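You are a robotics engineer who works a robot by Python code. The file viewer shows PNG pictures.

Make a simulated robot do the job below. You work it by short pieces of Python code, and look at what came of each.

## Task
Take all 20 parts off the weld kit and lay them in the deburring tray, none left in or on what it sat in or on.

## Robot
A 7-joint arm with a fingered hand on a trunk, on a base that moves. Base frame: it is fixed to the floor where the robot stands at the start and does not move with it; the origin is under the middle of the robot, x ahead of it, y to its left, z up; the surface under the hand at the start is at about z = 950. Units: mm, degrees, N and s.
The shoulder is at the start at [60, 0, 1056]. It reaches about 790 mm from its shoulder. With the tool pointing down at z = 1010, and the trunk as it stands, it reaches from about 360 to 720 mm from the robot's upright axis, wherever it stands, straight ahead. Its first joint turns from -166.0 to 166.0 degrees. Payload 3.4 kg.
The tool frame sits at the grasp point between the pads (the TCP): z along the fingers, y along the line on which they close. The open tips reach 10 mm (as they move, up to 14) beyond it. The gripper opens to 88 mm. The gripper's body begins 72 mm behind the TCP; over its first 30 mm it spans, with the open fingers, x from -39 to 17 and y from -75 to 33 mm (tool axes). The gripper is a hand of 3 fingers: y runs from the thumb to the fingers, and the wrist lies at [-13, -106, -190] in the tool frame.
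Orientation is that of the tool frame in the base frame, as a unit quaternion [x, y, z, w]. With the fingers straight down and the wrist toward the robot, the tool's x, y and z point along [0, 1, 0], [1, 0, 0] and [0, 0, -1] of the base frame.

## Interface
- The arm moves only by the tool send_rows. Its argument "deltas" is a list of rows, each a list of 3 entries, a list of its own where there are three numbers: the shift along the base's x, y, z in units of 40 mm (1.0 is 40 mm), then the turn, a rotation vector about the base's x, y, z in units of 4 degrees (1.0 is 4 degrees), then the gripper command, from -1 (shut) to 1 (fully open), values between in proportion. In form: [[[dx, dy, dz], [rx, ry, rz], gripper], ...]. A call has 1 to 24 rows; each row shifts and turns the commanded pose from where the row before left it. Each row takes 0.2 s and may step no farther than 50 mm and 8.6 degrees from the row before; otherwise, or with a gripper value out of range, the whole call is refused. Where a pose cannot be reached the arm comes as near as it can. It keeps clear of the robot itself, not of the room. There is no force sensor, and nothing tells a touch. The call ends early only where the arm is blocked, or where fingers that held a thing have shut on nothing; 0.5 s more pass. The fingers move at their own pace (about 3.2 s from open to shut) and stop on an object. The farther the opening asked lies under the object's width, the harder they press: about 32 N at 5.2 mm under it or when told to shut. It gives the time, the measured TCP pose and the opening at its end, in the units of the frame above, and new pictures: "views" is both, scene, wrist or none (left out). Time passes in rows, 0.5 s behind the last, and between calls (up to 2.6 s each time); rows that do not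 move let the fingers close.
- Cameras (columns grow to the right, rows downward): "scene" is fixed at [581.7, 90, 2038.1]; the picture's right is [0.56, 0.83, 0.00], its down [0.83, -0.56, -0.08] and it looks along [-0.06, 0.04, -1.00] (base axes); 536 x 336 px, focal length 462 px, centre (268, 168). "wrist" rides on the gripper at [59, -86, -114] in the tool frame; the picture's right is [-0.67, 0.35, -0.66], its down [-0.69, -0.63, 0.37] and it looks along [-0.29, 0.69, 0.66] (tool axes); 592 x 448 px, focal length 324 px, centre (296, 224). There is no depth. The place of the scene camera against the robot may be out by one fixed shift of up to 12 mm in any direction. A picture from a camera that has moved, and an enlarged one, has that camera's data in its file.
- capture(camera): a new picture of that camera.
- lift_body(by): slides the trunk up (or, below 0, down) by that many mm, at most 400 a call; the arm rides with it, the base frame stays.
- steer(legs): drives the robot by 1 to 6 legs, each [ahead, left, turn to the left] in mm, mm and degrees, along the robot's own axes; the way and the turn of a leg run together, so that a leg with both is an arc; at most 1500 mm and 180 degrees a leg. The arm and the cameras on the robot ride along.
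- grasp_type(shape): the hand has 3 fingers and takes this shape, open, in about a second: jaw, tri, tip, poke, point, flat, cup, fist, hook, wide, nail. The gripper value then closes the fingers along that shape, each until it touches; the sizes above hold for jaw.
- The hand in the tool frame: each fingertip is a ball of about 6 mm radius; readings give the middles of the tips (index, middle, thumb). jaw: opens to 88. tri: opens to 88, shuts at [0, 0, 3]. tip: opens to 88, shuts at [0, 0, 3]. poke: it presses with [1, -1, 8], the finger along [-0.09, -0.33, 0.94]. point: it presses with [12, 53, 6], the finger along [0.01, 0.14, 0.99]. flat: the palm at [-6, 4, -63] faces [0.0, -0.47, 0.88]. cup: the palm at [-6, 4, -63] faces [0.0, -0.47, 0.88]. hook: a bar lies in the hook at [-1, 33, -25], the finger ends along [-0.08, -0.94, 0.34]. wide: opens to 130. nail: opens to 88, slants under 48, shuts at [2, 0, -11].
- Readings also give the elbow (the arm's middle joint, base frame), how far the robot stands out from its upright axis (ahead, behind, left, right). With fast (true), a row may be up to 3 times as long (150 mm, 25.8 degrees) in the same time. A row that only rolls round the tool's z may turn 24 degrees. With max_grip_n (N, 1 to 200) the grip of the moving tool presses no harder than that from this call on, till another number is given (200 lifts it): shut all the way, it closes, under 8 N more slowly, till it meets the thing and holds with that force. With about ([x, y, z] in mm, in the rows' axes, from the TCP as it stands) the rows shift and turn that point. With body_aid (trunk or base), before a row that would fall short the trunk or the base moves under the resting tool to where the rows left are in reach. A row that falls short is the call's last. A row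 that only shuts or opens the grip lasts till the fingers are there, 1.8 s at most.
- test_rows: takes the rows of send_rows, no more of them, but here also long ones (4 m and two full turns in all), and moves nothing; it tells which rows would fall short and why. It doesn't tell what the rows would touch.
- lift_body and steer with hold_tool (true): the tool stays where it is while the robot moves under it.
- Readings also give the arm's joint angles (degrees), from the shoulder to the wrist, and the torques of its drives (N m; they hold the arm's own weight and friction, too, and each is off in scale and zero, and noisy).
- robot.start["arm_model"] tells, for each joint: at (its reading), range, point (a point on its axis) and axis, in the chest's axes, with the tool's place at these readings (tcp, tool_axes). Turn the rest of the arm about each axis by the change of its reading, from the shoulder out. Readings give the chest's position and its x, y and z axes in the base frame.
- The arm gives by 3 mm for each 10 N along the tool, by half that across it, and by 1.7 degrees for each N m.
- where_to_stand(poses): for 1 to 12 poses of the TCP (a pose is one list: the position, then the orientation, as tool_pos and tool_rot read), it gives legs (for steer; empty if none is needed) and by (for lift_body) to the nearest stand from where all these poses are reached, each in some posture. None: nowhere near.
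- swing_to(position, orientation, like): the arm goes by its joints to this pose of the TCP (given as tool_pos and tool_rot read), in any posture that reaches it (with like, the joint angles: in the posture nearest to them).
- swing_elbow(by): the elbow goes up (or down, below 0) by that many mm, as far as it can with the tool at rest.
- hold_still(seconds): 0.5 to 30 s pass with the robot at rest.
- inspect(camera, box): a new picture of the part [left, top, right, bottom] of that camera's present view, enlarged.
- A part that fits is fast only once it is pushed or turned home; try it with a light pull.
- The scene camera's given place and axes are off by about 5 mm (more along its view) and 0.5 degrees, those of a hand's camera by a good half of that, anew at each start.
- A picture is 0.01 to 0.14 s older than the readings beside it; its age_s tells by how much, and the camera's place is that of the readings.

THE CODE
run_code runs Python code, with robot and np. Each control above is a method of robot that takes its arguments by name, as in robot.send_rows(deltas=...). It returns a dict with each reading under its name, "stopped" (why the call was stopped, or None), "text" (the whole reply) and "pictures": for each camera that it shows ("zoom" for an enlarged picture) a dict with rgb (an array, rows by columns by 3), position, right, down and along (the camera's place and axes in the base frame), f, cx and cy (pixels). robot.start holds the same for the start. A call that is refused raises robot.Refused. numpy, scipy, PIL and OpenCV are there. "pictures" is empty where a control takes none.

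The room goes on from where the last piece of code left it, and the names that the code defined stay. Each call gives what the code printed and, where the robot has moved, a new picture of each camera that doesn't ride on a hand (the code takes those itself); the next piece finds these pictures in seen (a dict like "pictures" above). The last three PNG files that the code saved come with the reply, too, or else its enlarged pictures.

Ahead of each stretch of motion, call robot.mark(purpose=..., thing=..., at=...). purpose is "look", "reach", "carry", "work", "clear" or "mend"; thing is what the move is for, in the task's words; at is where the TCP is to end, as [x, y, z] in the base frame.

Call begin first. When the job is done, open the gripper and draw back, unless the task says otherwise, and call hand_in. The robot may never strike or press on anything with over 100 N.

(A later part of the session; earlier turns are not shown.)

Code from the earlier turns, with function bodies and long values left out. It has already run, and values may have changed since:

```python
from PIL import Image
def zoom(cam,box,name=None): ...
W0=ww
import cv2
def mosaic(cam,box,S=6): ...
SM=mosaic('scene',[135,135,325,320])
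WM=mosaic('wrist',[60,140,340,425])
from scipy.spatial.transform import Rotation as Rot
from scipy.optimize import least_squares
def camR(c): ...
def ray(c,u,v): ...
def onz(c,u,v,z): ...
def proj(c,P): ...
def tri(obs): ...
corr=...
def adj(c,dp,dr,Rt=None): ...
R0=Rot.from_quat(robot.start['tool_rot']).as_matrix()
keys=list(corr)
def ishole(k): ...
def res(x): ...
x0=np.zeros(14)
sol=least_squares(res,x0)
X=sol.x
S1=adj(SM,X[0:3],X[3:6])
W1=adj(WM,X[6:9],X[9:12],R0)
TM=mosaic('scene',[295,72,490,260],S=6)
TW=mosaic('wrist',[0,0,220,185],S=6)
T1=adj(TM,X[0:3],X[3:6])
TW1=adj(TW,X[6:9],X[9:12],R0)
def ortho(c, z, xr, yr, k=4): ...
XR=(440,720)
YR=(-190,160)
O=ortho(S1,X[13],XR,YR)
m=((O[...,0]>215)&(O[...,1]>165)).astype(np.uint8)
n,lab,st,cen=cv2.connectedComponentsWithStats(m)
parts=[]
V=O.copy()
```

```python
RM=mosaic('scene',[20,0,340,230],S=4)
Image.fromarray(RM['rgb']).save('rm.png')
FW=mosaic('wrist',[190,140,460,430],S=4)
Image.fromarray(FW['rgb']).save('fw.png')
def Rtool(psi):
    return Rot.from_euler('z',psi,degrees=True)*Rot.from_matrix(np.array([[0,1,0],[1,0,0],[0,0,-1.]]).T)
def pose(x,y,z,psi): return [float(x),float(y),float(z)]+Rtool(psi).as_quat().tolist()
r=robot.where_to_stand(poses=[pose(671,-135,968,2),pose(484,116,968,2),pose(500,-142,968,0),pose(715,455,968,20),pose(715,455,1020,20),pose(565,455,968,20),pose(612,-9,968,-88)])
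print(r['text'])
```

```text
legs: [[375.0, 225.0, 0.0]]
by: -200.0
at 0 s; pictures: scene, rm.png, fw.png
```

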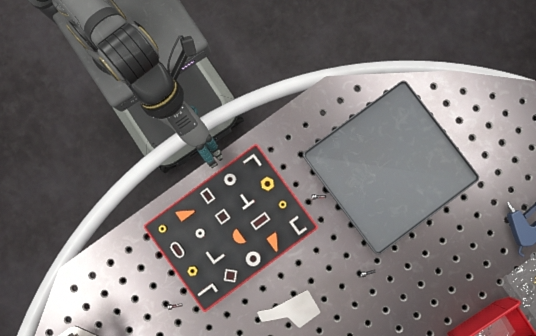

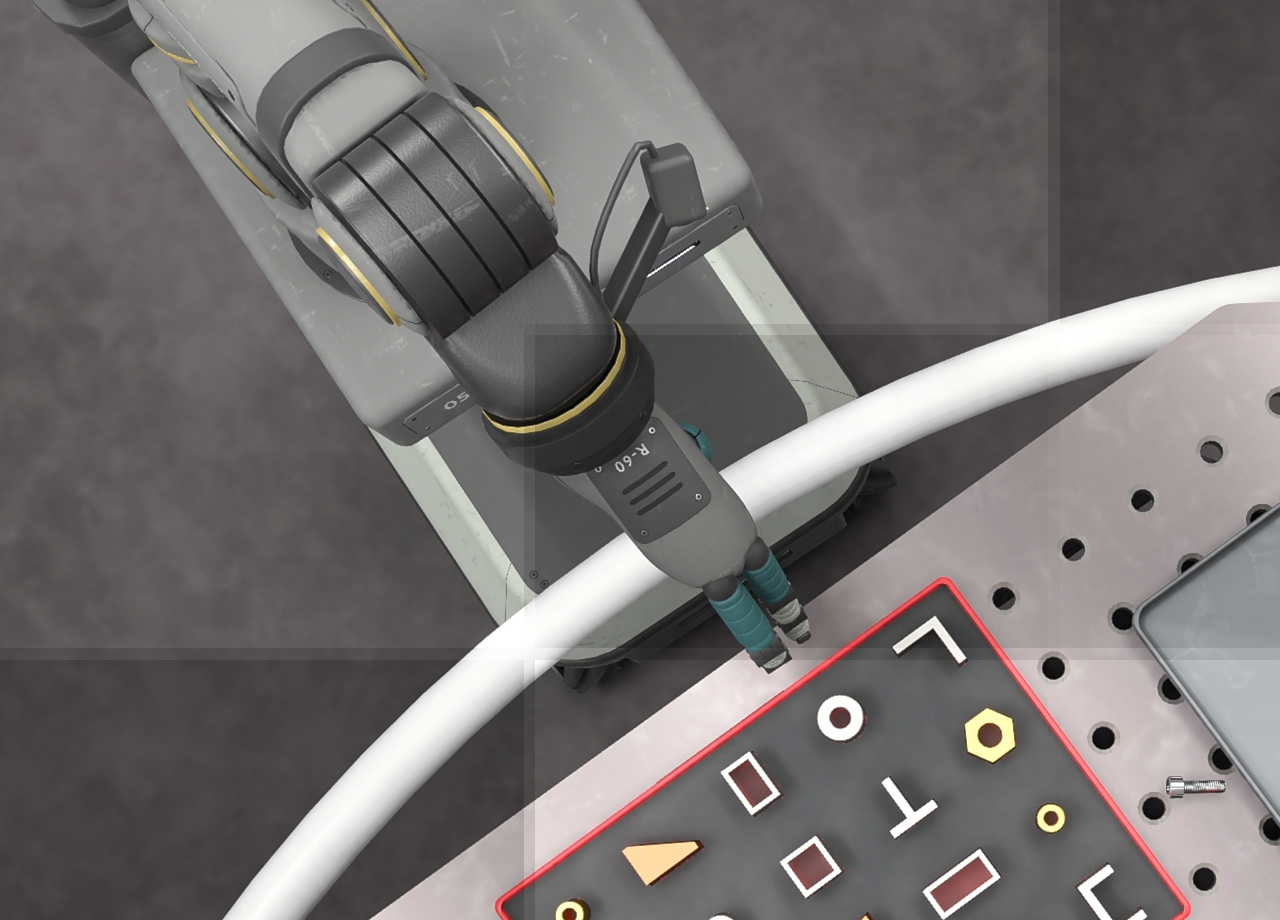

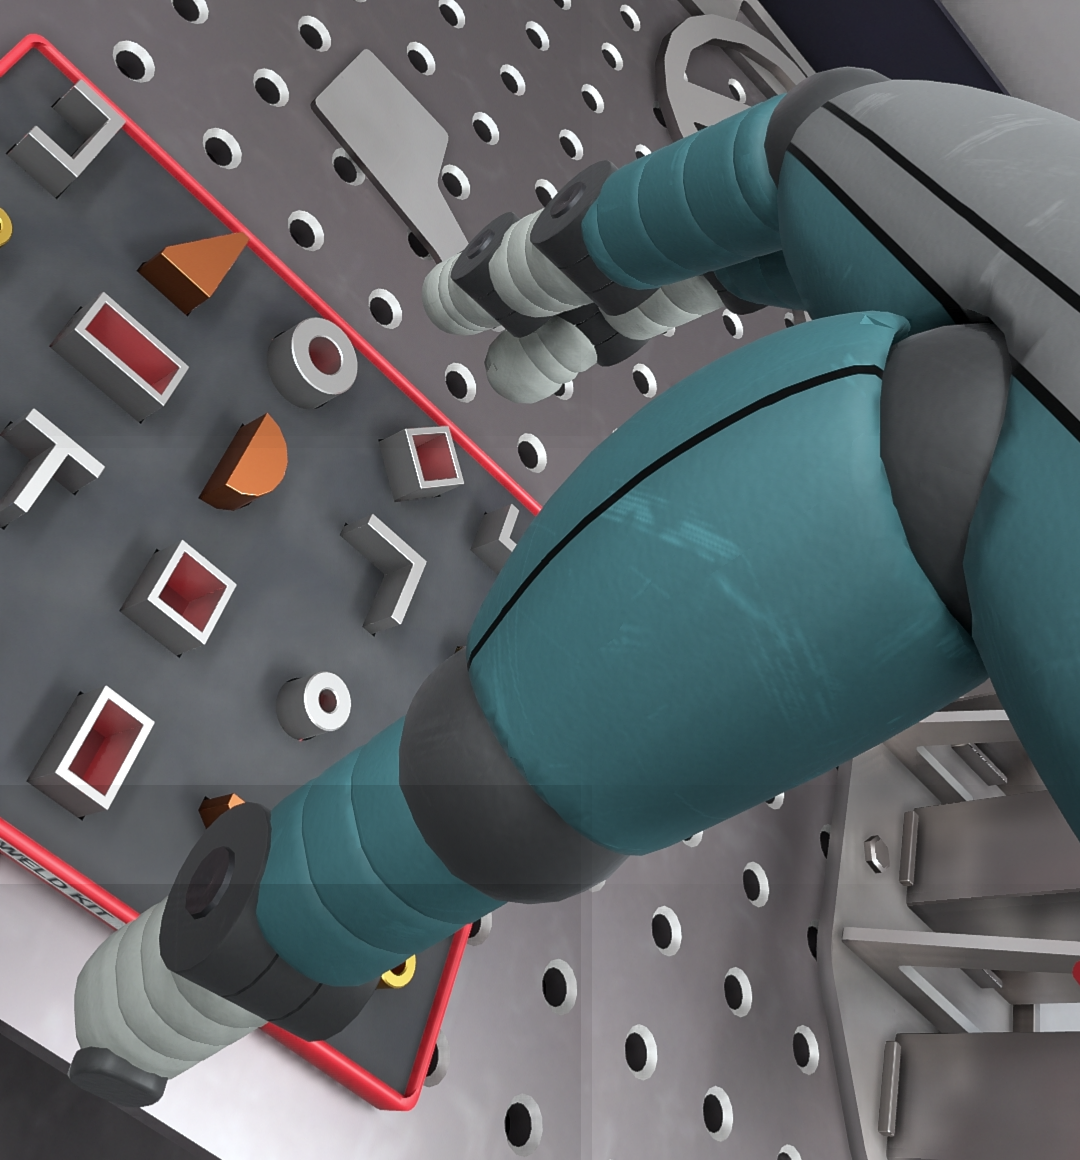

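```python
R1=adj(RM,X[0:3],X[3:6]); Wf=adj(W0,X[6:9],X[9:12],R0)
for z in (800,850,900):
    print(z,'platform',[onz(R1,*uv,z)[:2] for uv in [(400,418),(748,188),(410,445),(755,222)]])
for z in (700,800,850,900,950):
    print(z,'rail outer',[onz(R1,*uv,z)[:2] for uv in [(300,815),(500,622),(620,540),(725,470),(860,397),(1060,320),(1270,268)]])
    print(z,'rail inner',[onz(R1,*uv,z)[:2] for uv in [(550,660),(665,577),(755,518),(870,460)]],'wrist',[onz(Wf,*uv,z)[:2] for uv in [(0,406),(58,447)]])
print('base',[onz(R1,*uv,250)[:2] for uv in [(565,665),(870,470)]])
AM=robot.start['arm_model']
pt=np.array(AM['point']);ax=np.array(AM['axis']);ax/=np.linalg.norm(ax,axis=1)[:,None];q0=np.array(AM['at']);rng=np.array(AM['range'])
def fk(q):
    R=np.eye(3);p=np.zeros(3);pts=[]
    for i in range(7):
        pts.append(R@pt[i]+p)
        Ri=Rot.from_rotvec(ax[i]*np.radians(q[i]-q0[i])).as_matrix()
        p=R@(pt[i]-Ri@pt[i])+p; R=R@Ri
    return R@np.array(AM['tcp'])+p,R@np.array(AM['tool_axes']).T,pts
def ik(P,psi,chest,qi=q0,head=0):
    H=Rot.from_euler('z',head,degrees=True).as_matrix()
    Pt=H.T@(np.array(P)-chest);Rt=H.T@Rtool(psi).as_matrix()
    def f(q):
        p,R,_=fk(q); return np.r_[p-Pt,200*Rot.from_matrix(R@Rt.T).as_rotvec(),0.01*q[2]]
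    s=least_squares(f,np.clip(qi,rng[:,0]+1,rng[:,1]-1),bounds=(rng[:,0],rng[:,1])); return s.x,np.linalg.norm(s.fun[:6])
for ch in ([80,150,1057],[100,170,1057]):
  print(ch)
  for P,psi in [((671,-135,968),2),((671,-135,1010),2),((484,116,968),2),((500,-142,968),0),((715,455,968),20),((715,455,1010),20),((565,455,968),20),((612,-9,968),-88),((560,-140,968),-88),((560,50,968),-88),((484,116,968),-88),((484,116,968),45),((565,260,968),-60)]:
    print(P,psi,*ik(P,psi,np.array(ch)))
```

```text
800 platform [array([142.3, -93.8]), array([140.4, 188.8]), array([161.6, -98.2]), array([162.9, 179.7])]
850 platform [array([160.3, -86.5]), array([158.5, 184.7]), array([178.9, -90.6]), array([180.1, 175.9])]
900 platform [array([178.3, -79.1]), array([176.6, 180.5]), array([196.1, -83.1]), array([197.3, 172.2])]
700 rail outer [array([ 310.1, -323.6]), array([ 273., -129.]), array([271.2, -24.2]), array([270.7,  67.4]), array([280.6, 179. ]), array([314.8, 332.6]), array([368.7, 482.7])]
700 rail inner [array([ 316.4, -113.9]), array([312.1, -11.8]), array([312.5,  66.1]), array([323.6, 159.3])] wrist [array([347.6,  90.1]), array([340.2,  -6. ])]
800 rail outer [array([ 330.8, -292.7]), array([ 296.5, -112.7]), array([294.9, -15.8]), array([294.5,  68.9]), array([303.6, 172.1]), array([335.2, 314.2]), array([385., 453.])]
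800 rail inner [array([336.7, -98.8]), array([332.7,  -4.4]), array([333. ,  67.7]), array([343.3, 153.8])] wrist [array([345.9,  94. ]), array([339.7,  13. ])]
850 rail outer [array([ 341.2, -277.3]), array([ 308.3, -104.6]), array([306.7, -11.6]), array([306.3,  69.6]), array([315.1, 168.7]), array([345.4, 305. ]), array([393.2, 438.2])]
850 rail inner [array([346.8, -91.3]), array([343. ,  -0.7]), array([343.3,  68.5]), array([353.2, 151.1])] wrist [array([345.1,  96. ]), array([339.4,  22.5])]
900 rail outer [array([ 351.6, -261.9]), array([320.1, -96.5]), array([318.6,  -7.5]), array([318.2,  70.4]), array([326.6, 165.2]), array([355.6, 295.7]), array([401.4, 423.3])]
900 rail inner [array([356.9, -83.7]), array([353.3,   3. ]), array([353.6,  69.3]), array([363.1, 148.4])] wrist [array([344.2,  98. ]), array([339.1,  32. ])]
950 rail outer [array([ 362. , -246.5]), array([331.8, -88.4]), array([330.4,  -3.3]), array([330. ,  71.1]), array([338.1, 161.8]), array([365.8, 286.5]), array([409.6, 408.4])]
950 rail inner [array([367.1, -76.2]), array([363.7,   6.7]), array([363.9,  70.1]), array([372.9, 145.7])] wrist [array([343.3, 100. ]), array([338.8,  41.5])]
base [array([ 237.3, -172.4]), array([242.9, 178.2])]
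[80, 150, 1057]
(671, -135, 968) 2 [ 35.3  46.5  -0.   59.6  29.9  47.  -52.7] 2.6806212045873445e-13
(671, -135, 1010) 2 [ 35.3  45.   -0.   54.3  27.2  52.9 -48.5] 2.736203631780191e-13
(484, 116, 968) 2 [ 11.8 -13.   -0.  140.2  26.9  18.4 -36.8] 4.701777653306362e-13
(500, -142, 968) 0 [ 50.2  18.3  -0.  103.7  44.4  41.4 -80.1] 1.9224264225013483e-13
(715, 455, 968) 20 [-28.3  54.6   0.   45.7  -7.3  43.2  12. ] 6.980237866763458e-12
(715, 455, 1010) 20 [-28.3  54.6   0.   38.2  -6.5  50.7  10.7] 2.8338318940939536e-13
(565, 455, 968) 20 [-38.1  22.7   0.   97.5 -24.9  26.4  37.2] 2.935368421181505e-13
(612, -9, 968) -88 [  6.6  31.   -0.   84.9 -41.3  64.5  99.9] 2.4024217619495456e-12
(560, -140, 968) -88 [ 24.5  27.8  -0.   89.8 -42.8  52.5  87.3] 5.236682262352078e-12
(560, 50, 968) -88 [ -0.9  19.7  -0.  101.7 -41.8  64.7 109.4] 2.9549463469606823e-12
(484, 116, 968) -88 [-12.4   6.4   0.  119.5 -39.8  67.7 120.6] 3.3774535447668576e-13
(484, 116, 968) 45 [-84.2 -84.  -72.4 127.4 -67.   63.8 -12.1] 0.0015648332851380385
(565, 260, 968) -60 [-28.6  21.2  -0.   99.7 -41.6  65.  108.8] 2.908575119612577e-13
[100, 170, 1057]
(671, -135, 968) 2 [ 38.4  45.4  -0.   61.6  31.7  47.8 -56.7] 6.244402155980688e-12
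(671, -135, 1010) 2 [ 38.4  43.7  -0.   56.5  29.   53.6 -52.4] 1.6468279174475252e-13
(484, 116, 968) 2 [ 17.7 -16.3  -0.  143.2  34.1  21.2 -48.3] 1.415694745190805e-13
(500, -142, 968) 0 [ 54.2  19.   -0.  102.7  44.7  44.  -83.4] 2.296964773565514e-13
(715, 455, 968) 20 [-27.4  45.5   0.   61.4  -7.5  36.6  11.9] 1.2174284250812232e-13
(715, 455, 1010) 20 [-27.4  43.8   0.   56.4  -6.5  43.2  10.6] 7.948874685040755e-13
(565, 455, 968) 20 [-37.5  17.1   0.  105.4 -26.6  24.1  38.7] 3.8180636445626537e-13
(612, -9, 968) -88 [  9.5  27.4  -0.   90.4 -42.2  61.4  99.2] 1.1116020388053649e-11
(560, -140, 968) -88 [ 28.   25.9  -0.   92.6 -43.1  49.7  85.3] 4.836524177489513e-13
(560, 50, 968) -88 [  2.1  15.8  -0.  107.2 -42.9  61.9 108.6] 2.933686827384132e-13
(484, 116, 968) -88 [ -9.6   1.7   0.  125.1 -41.   65.5 119.3] 8.479679529319711e-14
(484, 116, 968) 45 [  28.    -2.3   -0.   129.6   47.4   51.4 -103.3] 5.865266898813814e-13
(565, 260, 968) -60 [-27.4  15.8  -0.  107.2 -42.6  62.7 109.6] 6.366799112400324e-12
at 0 s; pictures: none, as the robot has not moved
```

```python
robot.mark(purpose='reach',thing='parts on the weld kit',at=[483,216,1223])
r=robot.steer(legs=[[60,160,0]]); print(r['text']); last=r
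WM2=mosaic('wrist',[100,110,480,448],S=4); WM2['Rt']=Rot.from_quat(r['tool_rot']).as_matrix()
Image.fromarray(WM2['rgb']).save('wm2.png')
```

```text
t: 1.8
tool_pos: [483.1, 216.0, 1222.9]
tool_rot: [0.708, 0.707, 0.0, 0.001]
width: 87.8
shape: jaw
fingertips: [[4.6, 48.9, 2.1], [-9.1, 50.2, 3.4], [-0.5, -50.2, 1.0]]
joint angles: [-5.6, -15.3, 3.0, 93.6, -5.0, 65.1, 9.3]
joint torques: [0.07, -2.8, 0.03, -4.44, -0.02, -0.3, 0.05]
elbow: [86.4, 160.3, 1317.1]
trunk travel left (down, up): [-529.0, 61.0]
robot x, y, heading: [58.1, 163.0, -0.1]
stands out: [487.0, 268.0, 277.0, 278.0]
chest position: [60.0, 160.6, 1055.7]
chest axes: [[1.0, 0.0, 0.0005], [0.0, 1.0, -0.0008], [-0.0005, 0.0008, 1.0]]
at 2 s; pictures: scene, wm2.png
```

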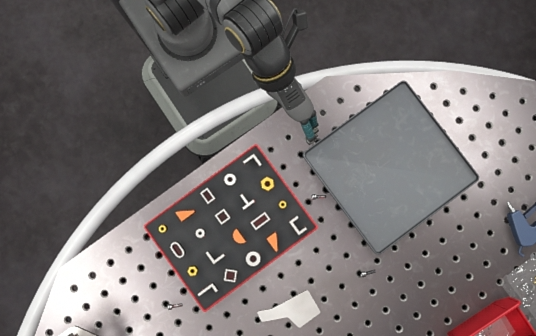

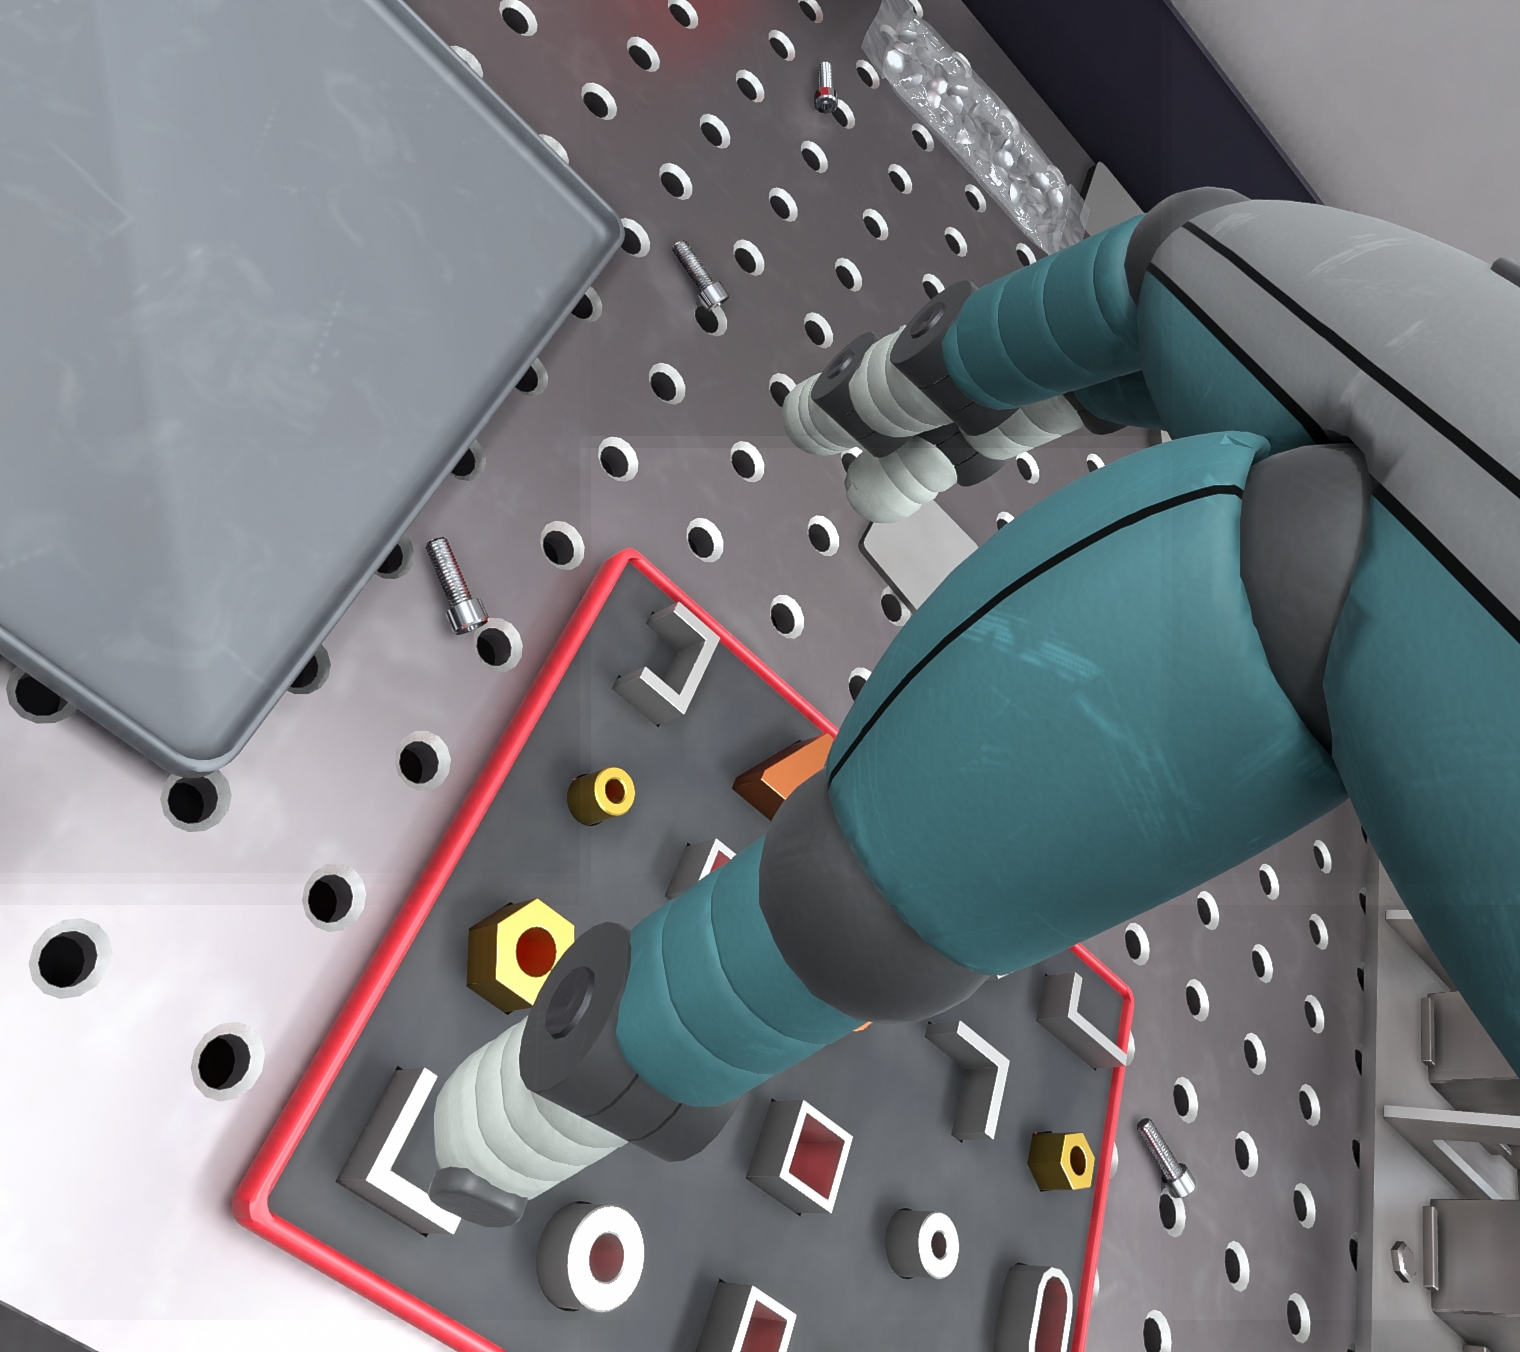

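```python
obs2={'L1a':(366,1177),'L1b':(454,1233),'L1c':(424,1069),'hex':(536,952),'ring1':(606,1258),'bush':(615,791),'s1a':(782,1177),'s1b':(805,1101),'s1c':(853,1137),'s1d':(833,1213),'ringS':(938,1246),'r1b':(753,1286),'r1c':(796,1317),
'Ua':(684,713),'Ub':(720,637),'Uc':(679,603),'Ud':(638,679),'h1':(228,1061),'h2':(334,897),'h3':(423,760),'h4':(498,644),'h5':(563,545),'h6':(705,539),'h7':(786,617),'h12':(823,535)}
views=[(WM,{k:v[1] for k,v in corr.items()},2.0),(WM2,obs2,1.5)]
spt={k:v[0] for k,v in corr.items()}
spt.update(hex7=(344,817),L5=(472,773),L3=(464,892),L3e=(377,956))
obs2.update(hex7=(1078,1161),L5=(1009,1063),L3=(1069,1014),L3e=(1125,1066))
def BA(x0=None):
    nv=len(views)
    def res(x):
        s=adj(SM,x[0:3],x[3:6]); r=[]
        for j,(c,ob,sg) in enumerate(views):
            w=adj(adj(c,x[6:9],x[9:12],c['Rt']),x[14+6*j:17+6*j],x[17+6*j:20+6*j])
            P=np.array([onz(s,*spt[k],x[12] if (k[0]=='h' and k[1]!='e') else x[13]) for k in ob])
            r+=list(((proj(w,P)-np.array(list(ob.values())))/sg).ravel())
            r+=list(x[14+6*j:17+6*j]/0.4)+list(x[17+6*j:20+6*j]/0.08)
        r+=list(x[0:3]/np.array([7,7,10]))+list(x[3:6]/0.4)+list(x[6:9]/2)+list(x[9:12]/0.2)+[(x[12]-950)/3]
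        return np.array(r)
    x0=np.zeros(14+6*nv);x0[:14]=X[:14]
    sol=least_squares(res,x0,loss='soft_l1'); print(np.round(sol.x,2).tolist(), np.sqrt(np.mean(sol.fun**2)))
    print(np.sqrt(np.diag(np.linalg.inv(sol.jac.T@sol.jac)))[:14])
    return sol.x
X2=BA()
S2=adj(SM,X2[0:3],X2[3:6])
for k in ('ring1','L3e','Uc'): print(k,onz(S1,*spt[k],X[13]),onz(S2,*spt[k],X2[13]))
# fingertips in the wrist picture
w=adj(WM2,X2[6:9],X2[9:12],WM2['Rt']); V=WM2['rgb'].copy()
for ft in last['fingertips']:
    P=np.array(last['tool_pos'])+WM2['Rt']@np.array(ft); uv=proj(w,P)[0]; d=(P-w['position'])@w['along']
    cv2.circle(V,tuple(int(a) for a in uv),int(6*w['f']/d),(255,0,0),2)
Image.fromarray(V[300:1300,350:1100]).save('v.png')
def tr(poses):
    p=np.array(last['tool_pos']);ps=0;rows=[]
    for P,psi in poses:
        rows.append([((np.array(P)-p)/40).tolist(),[0,0,(psi-ps)/4],0]);p=np.array(P);ps=psi
    return robot.test_rows(deltas=rows)['text']
print(tr([((492,49,972),2),((671,-135,1020),2),((671,-135,972),2),((730,350,1020),10),((675,450,1020),20),((620,495,1020),20),((565,495,972),2)]))
print(tr([((492,123,1020),92),((492,123,972),92),((565,300,1020),45),((612,-9,1020),-88),((612,-9,972),-88),((664,51,972),-88),((559,-140,972),-88)]))
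```

```text
[1.98, -4.36, -14.26, 0.23, 0.02, -0.02, 0.31, -0.16, 0.53, -0.06, 0.09, -0.06, 952.43, 979.9, -0.1, -0.08, 0.1, 0.01, -0.01, -0.03, 0.1, 0.09, -0.12, 0.01, 0.0, 0.05] 0.8109726110227762
[4.7 4.7 4.4 0.3 0.2 0.2 2.  2.  1.9 0.1 0.1 0.2 2.5 2.4]
ring1 [493.   47.4 977.2] [491.7  47.8 979.9]
L3e [ 667.6 -155.   977.2] [ 664.6 -152.5  979.9]
Uc [683.6 129.5 977.2] [680.4 129.2 979.9]
every row is in reach
fingertips at the last pose, as now bent (base frame): [[614.0, 501.0, 971.0], [616.0, 487.0, 970.0], [516.0, 493.0, 971.0]]
every row is in reach
fingertips at the last pose, as now bent (base frame): [[566.0, -189.0, 971.0], [552.0, -191.0, 970.0], [558.0, -90.0, 971.0]]
at 2 s; pictures: scene, v.png
```

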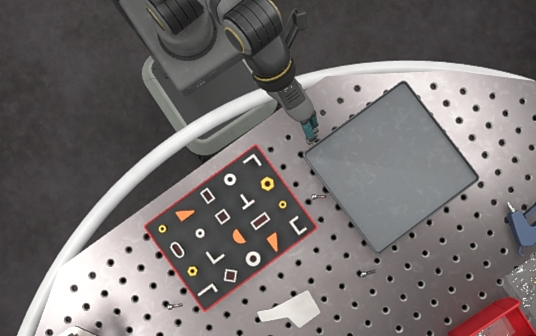

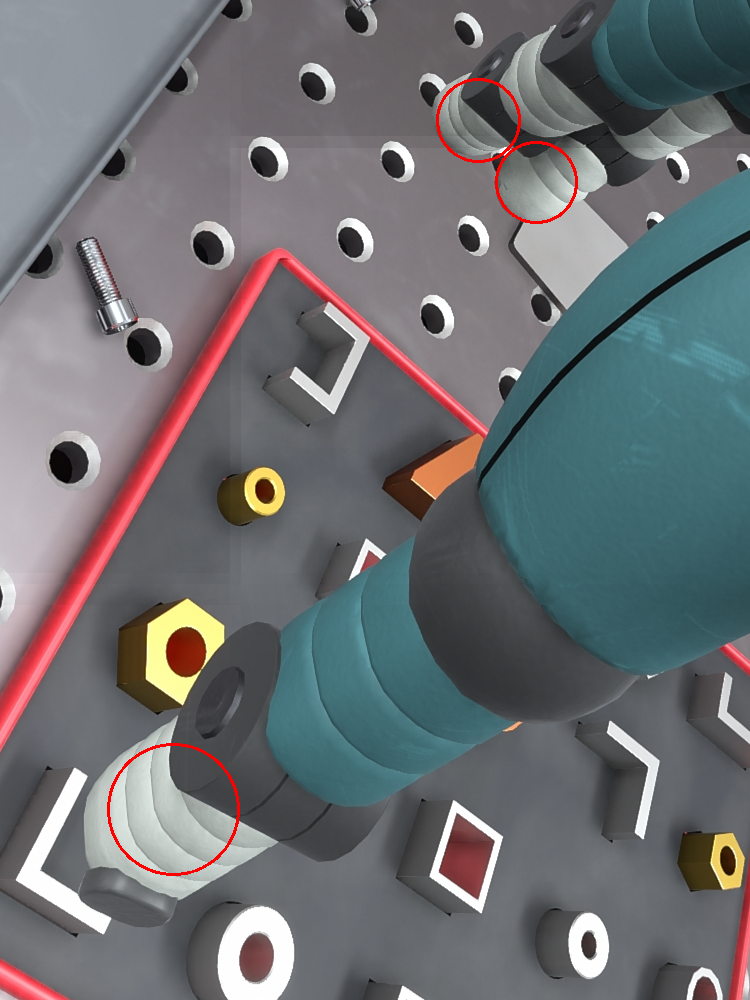

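```python
cur=dict(p=np.array(last['tool_pos']),psi=0.0,w=88.0)
def gval(w): return float(np.clip(w/44-1,-1,1))
def send(pts,psis,ws,views=None,**kw):
    global last
    rows=[];p=cur['p'].copy();ps=cur['psi']
    for P,s,w in zip(pts,psis,ws):
        rows.append([((np.array(P)-p)/40).tolist(),[0,0,float((s-ps)/4)],gval(w)]);p=np.array(P,float);ps=s
    if views: kw['views']=views
    r=robot.send_rows(deltas=rows,**kw); last=r
    cur.update(p=p,psi=ps,w=ws[-1])
    e=(Rot.from_quat(r['tool_rot'])*Rtool(ps).inv()).as_rotvec(degrees=True)
    print('t',r['t'],'n',len(rows),'pos',r['tool_pos'],'err',np.array(r['tool_pos'])-p,'rot',e,'w',r['width'],r['fingertips'],r['stopped'] or '')
    if r['stopped']: print(r['text']); raise RuntimeError('stopped')
    return r
def resample(path,n,ramp=2.0):
    path=np.array(path); s=np.r_[0,np.cumsum(np.linalg.norm(np.diff(path,axis=0),axis=1))]
    k=np.arange(n)+0.5; v=np.minimum(1,np.minimum(k+0.25,n-k+0.25)/(ramp+0.5)); u=np.cumsum(v)/v.sum()
    return np.stack([np.interp(u*s[-1],s,path[:,i]) for i in range(3)],1),u
def bez(C,n=200):
    from math import comb
    t=np.linspace(0,1,n)[:,None];m=len(C)-1
    return sum(comb(m,i)*t**i*(1-t)**(m-i)*np.array(C[i]) for i in range(m+1))
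G=np.array([492.0,49.0,1008])
pts,u=resample(bez([cur['p'],G+[0,0,110],G]),9)
print(pts,np.linalg.norm(np.diff(np.vstack([cur['p'],pts]),axis=0),axis=1))
robot.mark(purpose='reach',thing='steel ring, front row',at=[492,49,976])
r=send(pts,2.3*u,[39]*9)
print(r['text'])
WM3=mosaic('wrist',[0,0,592,448],S=3); WM3['Rt']=Rot.from_quat(r['tool_rot']).as_matrix()
Image.fromarray(WM3['rgb']).save('wm3.png')
```

```text
[[ 483.6  205.8 1216.4]
 [ 484.9  182.3 1200.5]
 [ 486.6  150.  1176. ]
 [ 488.2  119.8 1149. ]
 [ 489.7   92.6 1119. ]
 [ 490.9   70.  1085.4]
 [ 491.7   54.6 1048. ]
 [ 492.    49.5 1020.2]
 [ 492.    49.  1008. ]] [12.2 28.4 40.5 40.5 40.5 40.5 40.5 28.3 12.2]
t 4.5 n 9 pos [491.5, 47.8, 1007.7] err [-0.5 -1.2 -0.3] rot [-0.2  0.2  0.1] w 39.4 [[4.8, 25.8, 2.7], [-8.4, 25.8, 3.1], [0.3, -26.1, 2.4]] 
t: 4.5
tool_pos: [491.5, 47.8, 1007.7]
tool_rot: [0.692, 0.722, -0.002, 0.0]
width: 39.4
shape: jaw
fingertips: [[4.8, 25.8, 2.7], [-8.4, 25.8, 3.1], [0.3, -26.1, 2.4]]
joint angles: [-6.8, -6.7, -31.0, 124.7, 25.4, 30.3, -46.0]
joint torques: [-0.49, -3.21, 1.01, -4.48, 0.45, -0.24, 0.11]
elbow: [120.8, 142.4, 1317.4]
joints allow a turn about the tool's z of: [0.0, -150.0]
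trunk travel left (down, up): [-529.0, 61.0]
robot x, y, heading: [58.1, 162.9, -0.1]
stands out: [487.0, 268.0, 278.0, 278.0]
chest position: [60.3, 161.0, 1055.0]
chest axes: [[1.0, 0.0001, 0.0006], [-0.0001, 1.0, -0.0004], [-0.0006, 0.0004, 1.0]]
at 5 s; pictures: scene, wm3.png
```

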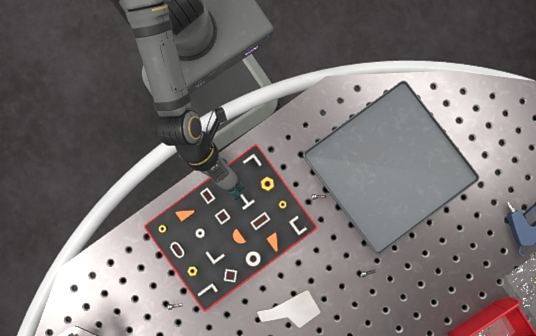

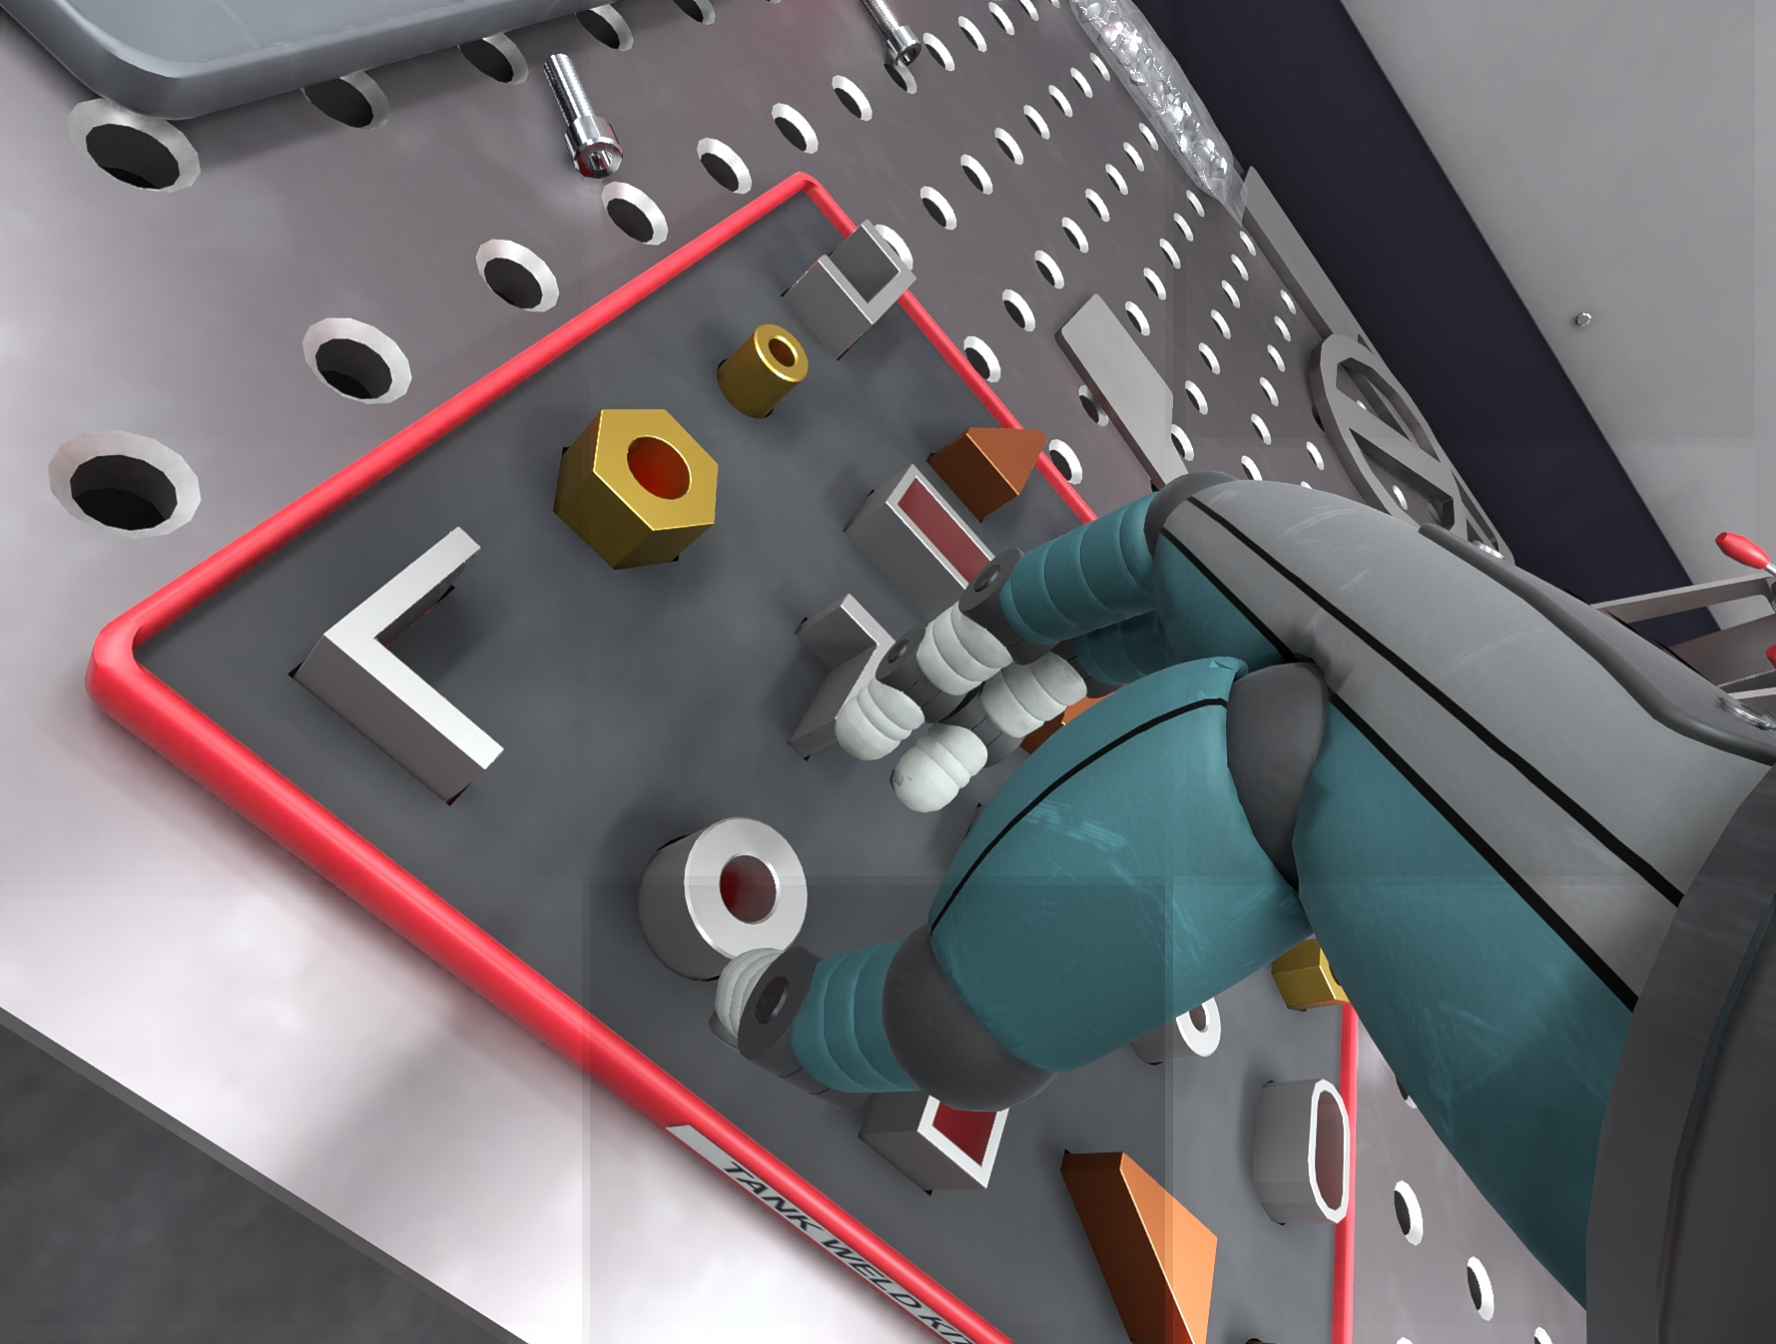

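```python
obs3={'L1a':(324,636),'L1b':(485,770),'L1c':(459,526),'hex':(659,468),'ring1':(748,889),'bush':(782,352),'r1a':(918,1131),'r1d':(987,1188),'r2a':(886,498),'r2b':(914,464),'Ua':(872,322),'Ub':(915,277),'Uc':(867,220),'Ud':(819,260),'h1':(124,483),'h2':(356,360),'h3':(517,275),'h4':(634,213),'h5':(724,165),'h12':(1018,310)}
views.append((WM3,obs3,1.5))
tipobs=[(WM3,np.array([4.8,25.8,2.7]),(869,726)),(WM3,np.array([-8.4,25.8,3.1]),(924,779))]
WM3['tp']=np.array(last['tool_pos'])
def BA(usetips=True):
    nv=len(views)
    def res(x):
        s=adj(SM,x[0:3],x[3:6]); r=[]
        for j,(c,ob,sg) in enumerate(views):
            w=adj(adj(c,x[6:9],x[9:12],c['Rt']),x[14+6*j:17+6*j],x[17+6*j:20+6*j])
            P=np.array([onz(s,*spt[k],x[12] if (k[0]=='h' and k[1]!='e') else x[13]) for k in ob])
            r+=list(((proj(w,P)-np.array(list(ob.values())))/sg).ravel())
            r+=list(x[14+6*j:17+6*j]/0.4)+list(x[17+6*j:20+6*j]/0.08)
        if usetips:
          for c,ft,uv in tipobs:
            w=adj(c,x[6:9],x[9:12],c['Rt']); r+=list((proj(w,c['tp']+c['Rt']@ft)[0]-uv)/4)
        r+=list(x[0:3]/np.array([7,7,10]))+list(x[3:6]/0.4)+list(x[6:9]/2)+list(x[9:12]/0.2)+[(x[12]-950)/3]
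        return np.array(r)
    x0=np.zeros(14+6*nv);x0[:14]=X[:14]
    sol=least_squares(res,x0,loss='soft_l1'); print(np.round(sol.x,2).tolist(), np.sqrt(np.mean(sol.fun**2)))
    print(np.sqrt(np.diag(np.linalg.inv(sol.jac.T@sol.jac)))[:14])
    return sol.x
for ut in (False,True):
    X2=BA(ut)
    S2=adj(SM,X2[0:3],X2[3:6])
    for k in ('ring1','L3e','Uc'): print(k,onz(S1,*spt[k],X[13]),onz(S2,*spt[k],X2[13]))
    print('pitch',np.linalg.norm(onz(S2,*spt['h6'],X2[12])-onz(S2,*spt['h11'],X2[12]))/5)
w=adj(WM3,X2[6:9],X2[9:12],WM3['Rt']); V=WM3['rgb'].copy()
for top,bot in [((324,636),(293,674)),((485,770),(448,802)),((918,1131),(860,1135)),((987,1188),(929,1190)),((886,498),(846,528)),((872,322),(838,356))]:
    P=onz(w,*top,X2[13]); zs=np.arange(940,985,0.1); e=[np.linalg.norm(proj(w,[P[0],P[1],z])[0]-bot) for z in zs]; print(round(zs[np.argmin(e)],1),round(min(e),1))
for ft in last['fingertips']:
    P=np.array(last['tool_pos'])+WM3['Rt']@np.array(ft); uv=proj(w,P)[0]; d=(P-w['position'])@w['along']
    cv2.circle(V,tuple(int(a) for a in uv),int(6*w['f']/d),(255,0,0),1)
Image.fromarray(V[550:1150,600:1200]).save('v.png')
```

```text
[2.85, -8.42, -15.51, 0.46, 0.15, -0.1, 0.09, -0.49, 0.39, 0.01, 0.15, -0.01, 951.96, 979.5, -0.4, 0.05, -0.02, 0.02, 0.02, -0.03, -0.04, 0.22, -0.17, 0.02, 0.03, 0.03, 0.51, -0.26, 0.17, -0.02, -0.06, -0.01] 0.9221885190894313
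[4.7 4.6 3.  0.2 0.2 0.2 2.  2.  1.8 0.1 0.1 0.2 1.9 1.9]
ring1 [493.   47.4 977.2] [490.3  48.1 979.5]
L3e [ 667.6 -155.   977.2] [ 662.8 -152.   979.5]
Uc [683.6 129.5 977.2] [679.1 129.2 979.5]
pitch 49.916479386934135
[3.87, -8.92, -14.38, 0.46, 0.12, -0.1, -0.5, 0.98, -0.66, 0.01, 0.14, -0.01, 953.0, 980.55, -0.39, 0.05, -0.02, 0.02, 0.03, -0.03, -0.05, 0.23, -0.17, 0.02, 0.03, 0.03, 0.51, -0.29, 0.17, -0.02, -0.05, -0.01] 0.9222664412955097
[4.7 4.4 2.8 0.2 0.2 0.2 1.  1.5 1.5 0.1 0.1 0.2 1.7 1.6]
ring1 [493.   47.4 977.2] [491.9  47.5 980.5]
L3e [ 667.6 -155.   977.2] [ 664.3 -152.6  980.5]
Uc [683.6 129.5 977.2] [680.6 128.6 980.5]
pitch 49.92482299226542
964.5 4.1
963.9 2.2
963.9 0.3
964.6 1.1
964.7 0.3
965.1 1.5
at 5 s; pictures: v.png
```

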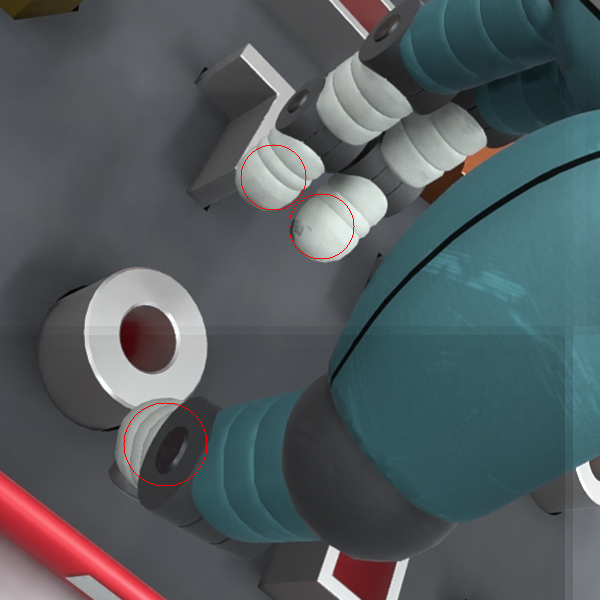

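```python
ZT=X2[13]
def conv(xy):
    xy=np.atleast_2d(xy); uv=proj(S1,np.c_[xy,np.full(len(xy),X[13])]); return np.array([onz(S2,*a,ZT)[:2] for a in uv])
PT=[dict(c=conv(p['c'])[0],cont=conv(p['cont']),poly=conv(p['poly'])) for p in parts]
for i,p in enumerate(PT): print(i,p['c'],np.round(p['poly'],1).tolist() if len(p['poly'])<10 else '')
def wz(name,box=(190,170,390,370)):
    z=zoom('wrist',list(box),name); Rt=Rot.from_quat(last['tool_rot']).as_matrix(); return adj(z,X2[6:9],X2[9:12],Rt)
G=np.array([491.2,49.2,975.5])
pts,u=resample([cur['p'],G],3,1)
r=send(list(pts)+[G],[2.3]*4,[39]*3+[0],max_grip_n=15)
print(r['text'])
g=wz('g.png')
```

```text
0 [670.4 -70.1] [[687.6, -69.4], [669.8, -53.1], [653.5, -70.9], [671.3, -87.2]]
1 [661.4  51.3] [[683.6, 43.7], [683.6, 47.0], [651.7, 65.5], [647.5, 65.5], [648.4, 42.3]]
2 [668.1  -7.8] 
3 [ 668.  -127.7] [[681.8, -112.4], [662.6, -113.6], [664.2, -152.4], [668.4, -152.1], [667.0, -117.6], [682.1, -116.6]]
4 [663.3 113.7] [[681.2, 106.8], [680.5, 128.4], [676.0, 128.1], [676.7, 111.8], [670.3, 110.8], [650.3, 110.3], [649.3, 126.9], [644.8, 126.9], [646.1, 105.4]]
5 [618.7 -78. ] [[626.8, -57.3], [622.4, -58.0], [623.6, -82.0], [598.6, -83.4], [598.8, -87.6], [628.0, -86.4]]
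6 [610.   -8.7] [[627.1, -0.7], [592.3, -2.6], [593.7, -8.6], [597.9, -14.3], [603.4, -17.7], [612.0, -18.7], [617.5, -17.0], [622.9, -12.8], [626.1, -7.6]]
7 [ 615.1 -134.9] [[625.5, -134.3], [619.8, -125.4], [609.4, -125.9], [604.7, -135.5], [610.4, -144.2], [620.8, -143.7]]
8 [607.6  52.2] [[617.8, 32.9], [616.3, 72.3], [597.3, 71.5], [598.7, 32.2]]
9 [605.1 114.7] 
10 [ 557.  -137.2] 
11 [555.3  50.1] [[564.8, 35.9], [563.6, 65.1], [559.4, 64.9], [559.4, 52.5], [534.9, 51.6], [535.2, 47.1], [559.9, 47.8], [560.4, 35.9]]
12 [552.1 -12.5] [[564.8, -23.9], [563.6, 0.3], [539.6, -0.9], [540.6, -25.1]]
13 [554.6 -74.8] 
14 [547.  112.4] [[560.4, 105.5], [559.7, 120.3], [546.6, 127.5], [533.7, 119.3], [534.2, 104.5], [547.8, 97.3]]
15 [494.2 -14.9] [[509.1, -23.8], [508.4, -4.6], [479.2, -5.8], [480.0, -25.0]]
16 [499.9 -81.4] [[485.9, -95.2], [508.9, -94.2], [507.4, -59.2], [504.2, -59.2], [485.6, -91.5]]
17 [ 499.2 -139.5] [[506.6, -138.7], [504.6, -134.2], [499.0, -131.5], [495.0, -133.2], [492.8, -135.7], [491.8, -141.1], [494.2, -145.1], [499.7, -147.1], [505.4, -143.9]]
18 [491.6  47.6] 
19 [483.  115.6] [[503.0, 125.3], [473.6, 124.1], [475.1, 94.9], [479.3, 95.1], [478.3, 119.4], [503.0, 120.9]]
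t 7.3 n 4 pos [492.8, 50.0, 976.2] err [1.6 0.8 0.7] rot [-0.2  0.2  0.1] w 17.6 [[5.2, 13.8, 3.9], [-9.9, 14.1, 2.6], [-0.1, -15.9, 2.3]] 
t: 7.3
tool_pos: [492.8, 50.0, 976.2]
tool_rot: [0.692, 0.722, -0.002, 0.0]
width: 17.6
shape: jaw
fingertips: [[5.2, 13.8, 3.9], [-9.9, 14.1, 2.6], [-0.1, -15.9, 2.3]]
joint angles: [-8.2, -2.7, -33.1, 127.5, 35.8, 25.7, -56.3]
joint torques: [0.24, -3.56, 0.06, -3.66, -0.06, -0.05, 0.05]
elbow: [136.4, 141.7, 1320.5]
joints allow a turn about the tool's z of: [0.0, -180.0]
trunk travel left (down, up): [-529.0, 61.0]
robot x, y, heading: [58.1, 162.9, -0.1]
stands out: [481.0, 268.0, 278.0, 278.0]
chest position: [60.6, 161.1, 1055.0]
chest axes: [[1.0, 0.0001, 0.0003], [-0.0001, 1.0, -0.0005], [-0.0003, 0.0005, 1.0]]
at 7 s; pictures: scene, g.png
```

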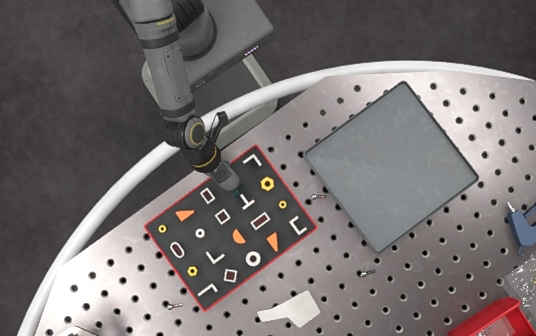

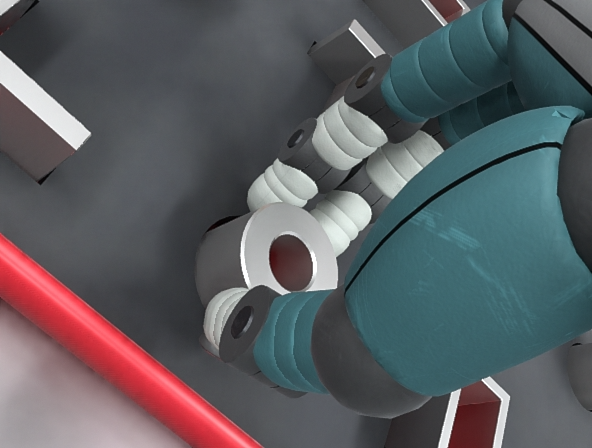

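```python
w=adj(WM3,X2[6:9],X2[9:12],WM3['Rt'])
def toolpt(w,tp,Rt,uv,xt):
    o=Rt.T@(w['position']-tp); d=Rt.T@ray(w,*uv); return o+d*(xt-o[0])/d[0]
for uv,xt in [((898,655),11.5),((988,578),13.5),((772,997),8)]: print(toolpt(w,WM3['tp'],WM3['Rt'],uv,xt))
Rt=Rot.from_quat(last['tool_rot']).as_matrix(); tp=np.array(last['tool_pos'])
for uv,xt in [((296,137),11.5),((366,78),13.5),((242,320),8)]: print(toolpt(g,tp,Rt,uv,xt))
print('ring',onz(g,291,262,ZT),'L end',onz(g,77,149,ZT))
T2=adj(TM,X2[0:3],X2[3:6]); TW2=adj(adj(TW,X2[6:9],X2[9:12],R0),X2[14:17],X2[17:20])
for s,w_ in [((507,573),(380,290)),((229,402),(80,691)),((360,688),(678,554)),((53,497),(430,1012)),((80,780),(968,990)),((156,886),(1092,885)),((233,993),(1200,793))]:
    print(tri([(T2,s),(TW2,w_)]))
for uv in [(50,497),(652,51),(1105,632),(500,1094),(350,262),(900,352),(800,883),(270,805)]: print(onz(T2,*uv,964))
```

```text
[11.5 33.3 -6.7]
[ 13.5  37.9 -28.5]
[  8.  -34.9 -15.4]
[11.5 21.6 -7.8]
[ 13.5  26.1 -29.4]
[  8.  -26.6 -17.4]
ring [491.5  47.4 980.5] L end [476.2  94.2 980.5]
(array([660.7, 349.5, 955.9]), np.float64(1.5852193658469025))
(array([545.5, 298.3, 956.4]), np.float64(0.7328998252887957))
(array([665.2, 277.1, 956.2]), np.float64(0.6603563306300455))
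(array([538. , 220.3, 963.9]), np.float64(0.7840788659072906))
(array([634.1, 167.9, 953.1]), np.float64(0.24627549358351708))
(array([684. , 169.3, 952.9]), np.float64(0.2102744763764483))
(array([734.1, 170.7, 952.9]), np.float64(0.1670898831530079))
[537.4 219.  964. ]
[524.1 512.9 964. ]
[807. 526. 964.]
[820.3 232.1 964. ]
[526.7 367.2 964. ]
[674.7 524.  964. ]
[819.3 372.8 964. ]
[682. 222. 964.]
at 7 s; pictures: none, as the robot has not moved
```

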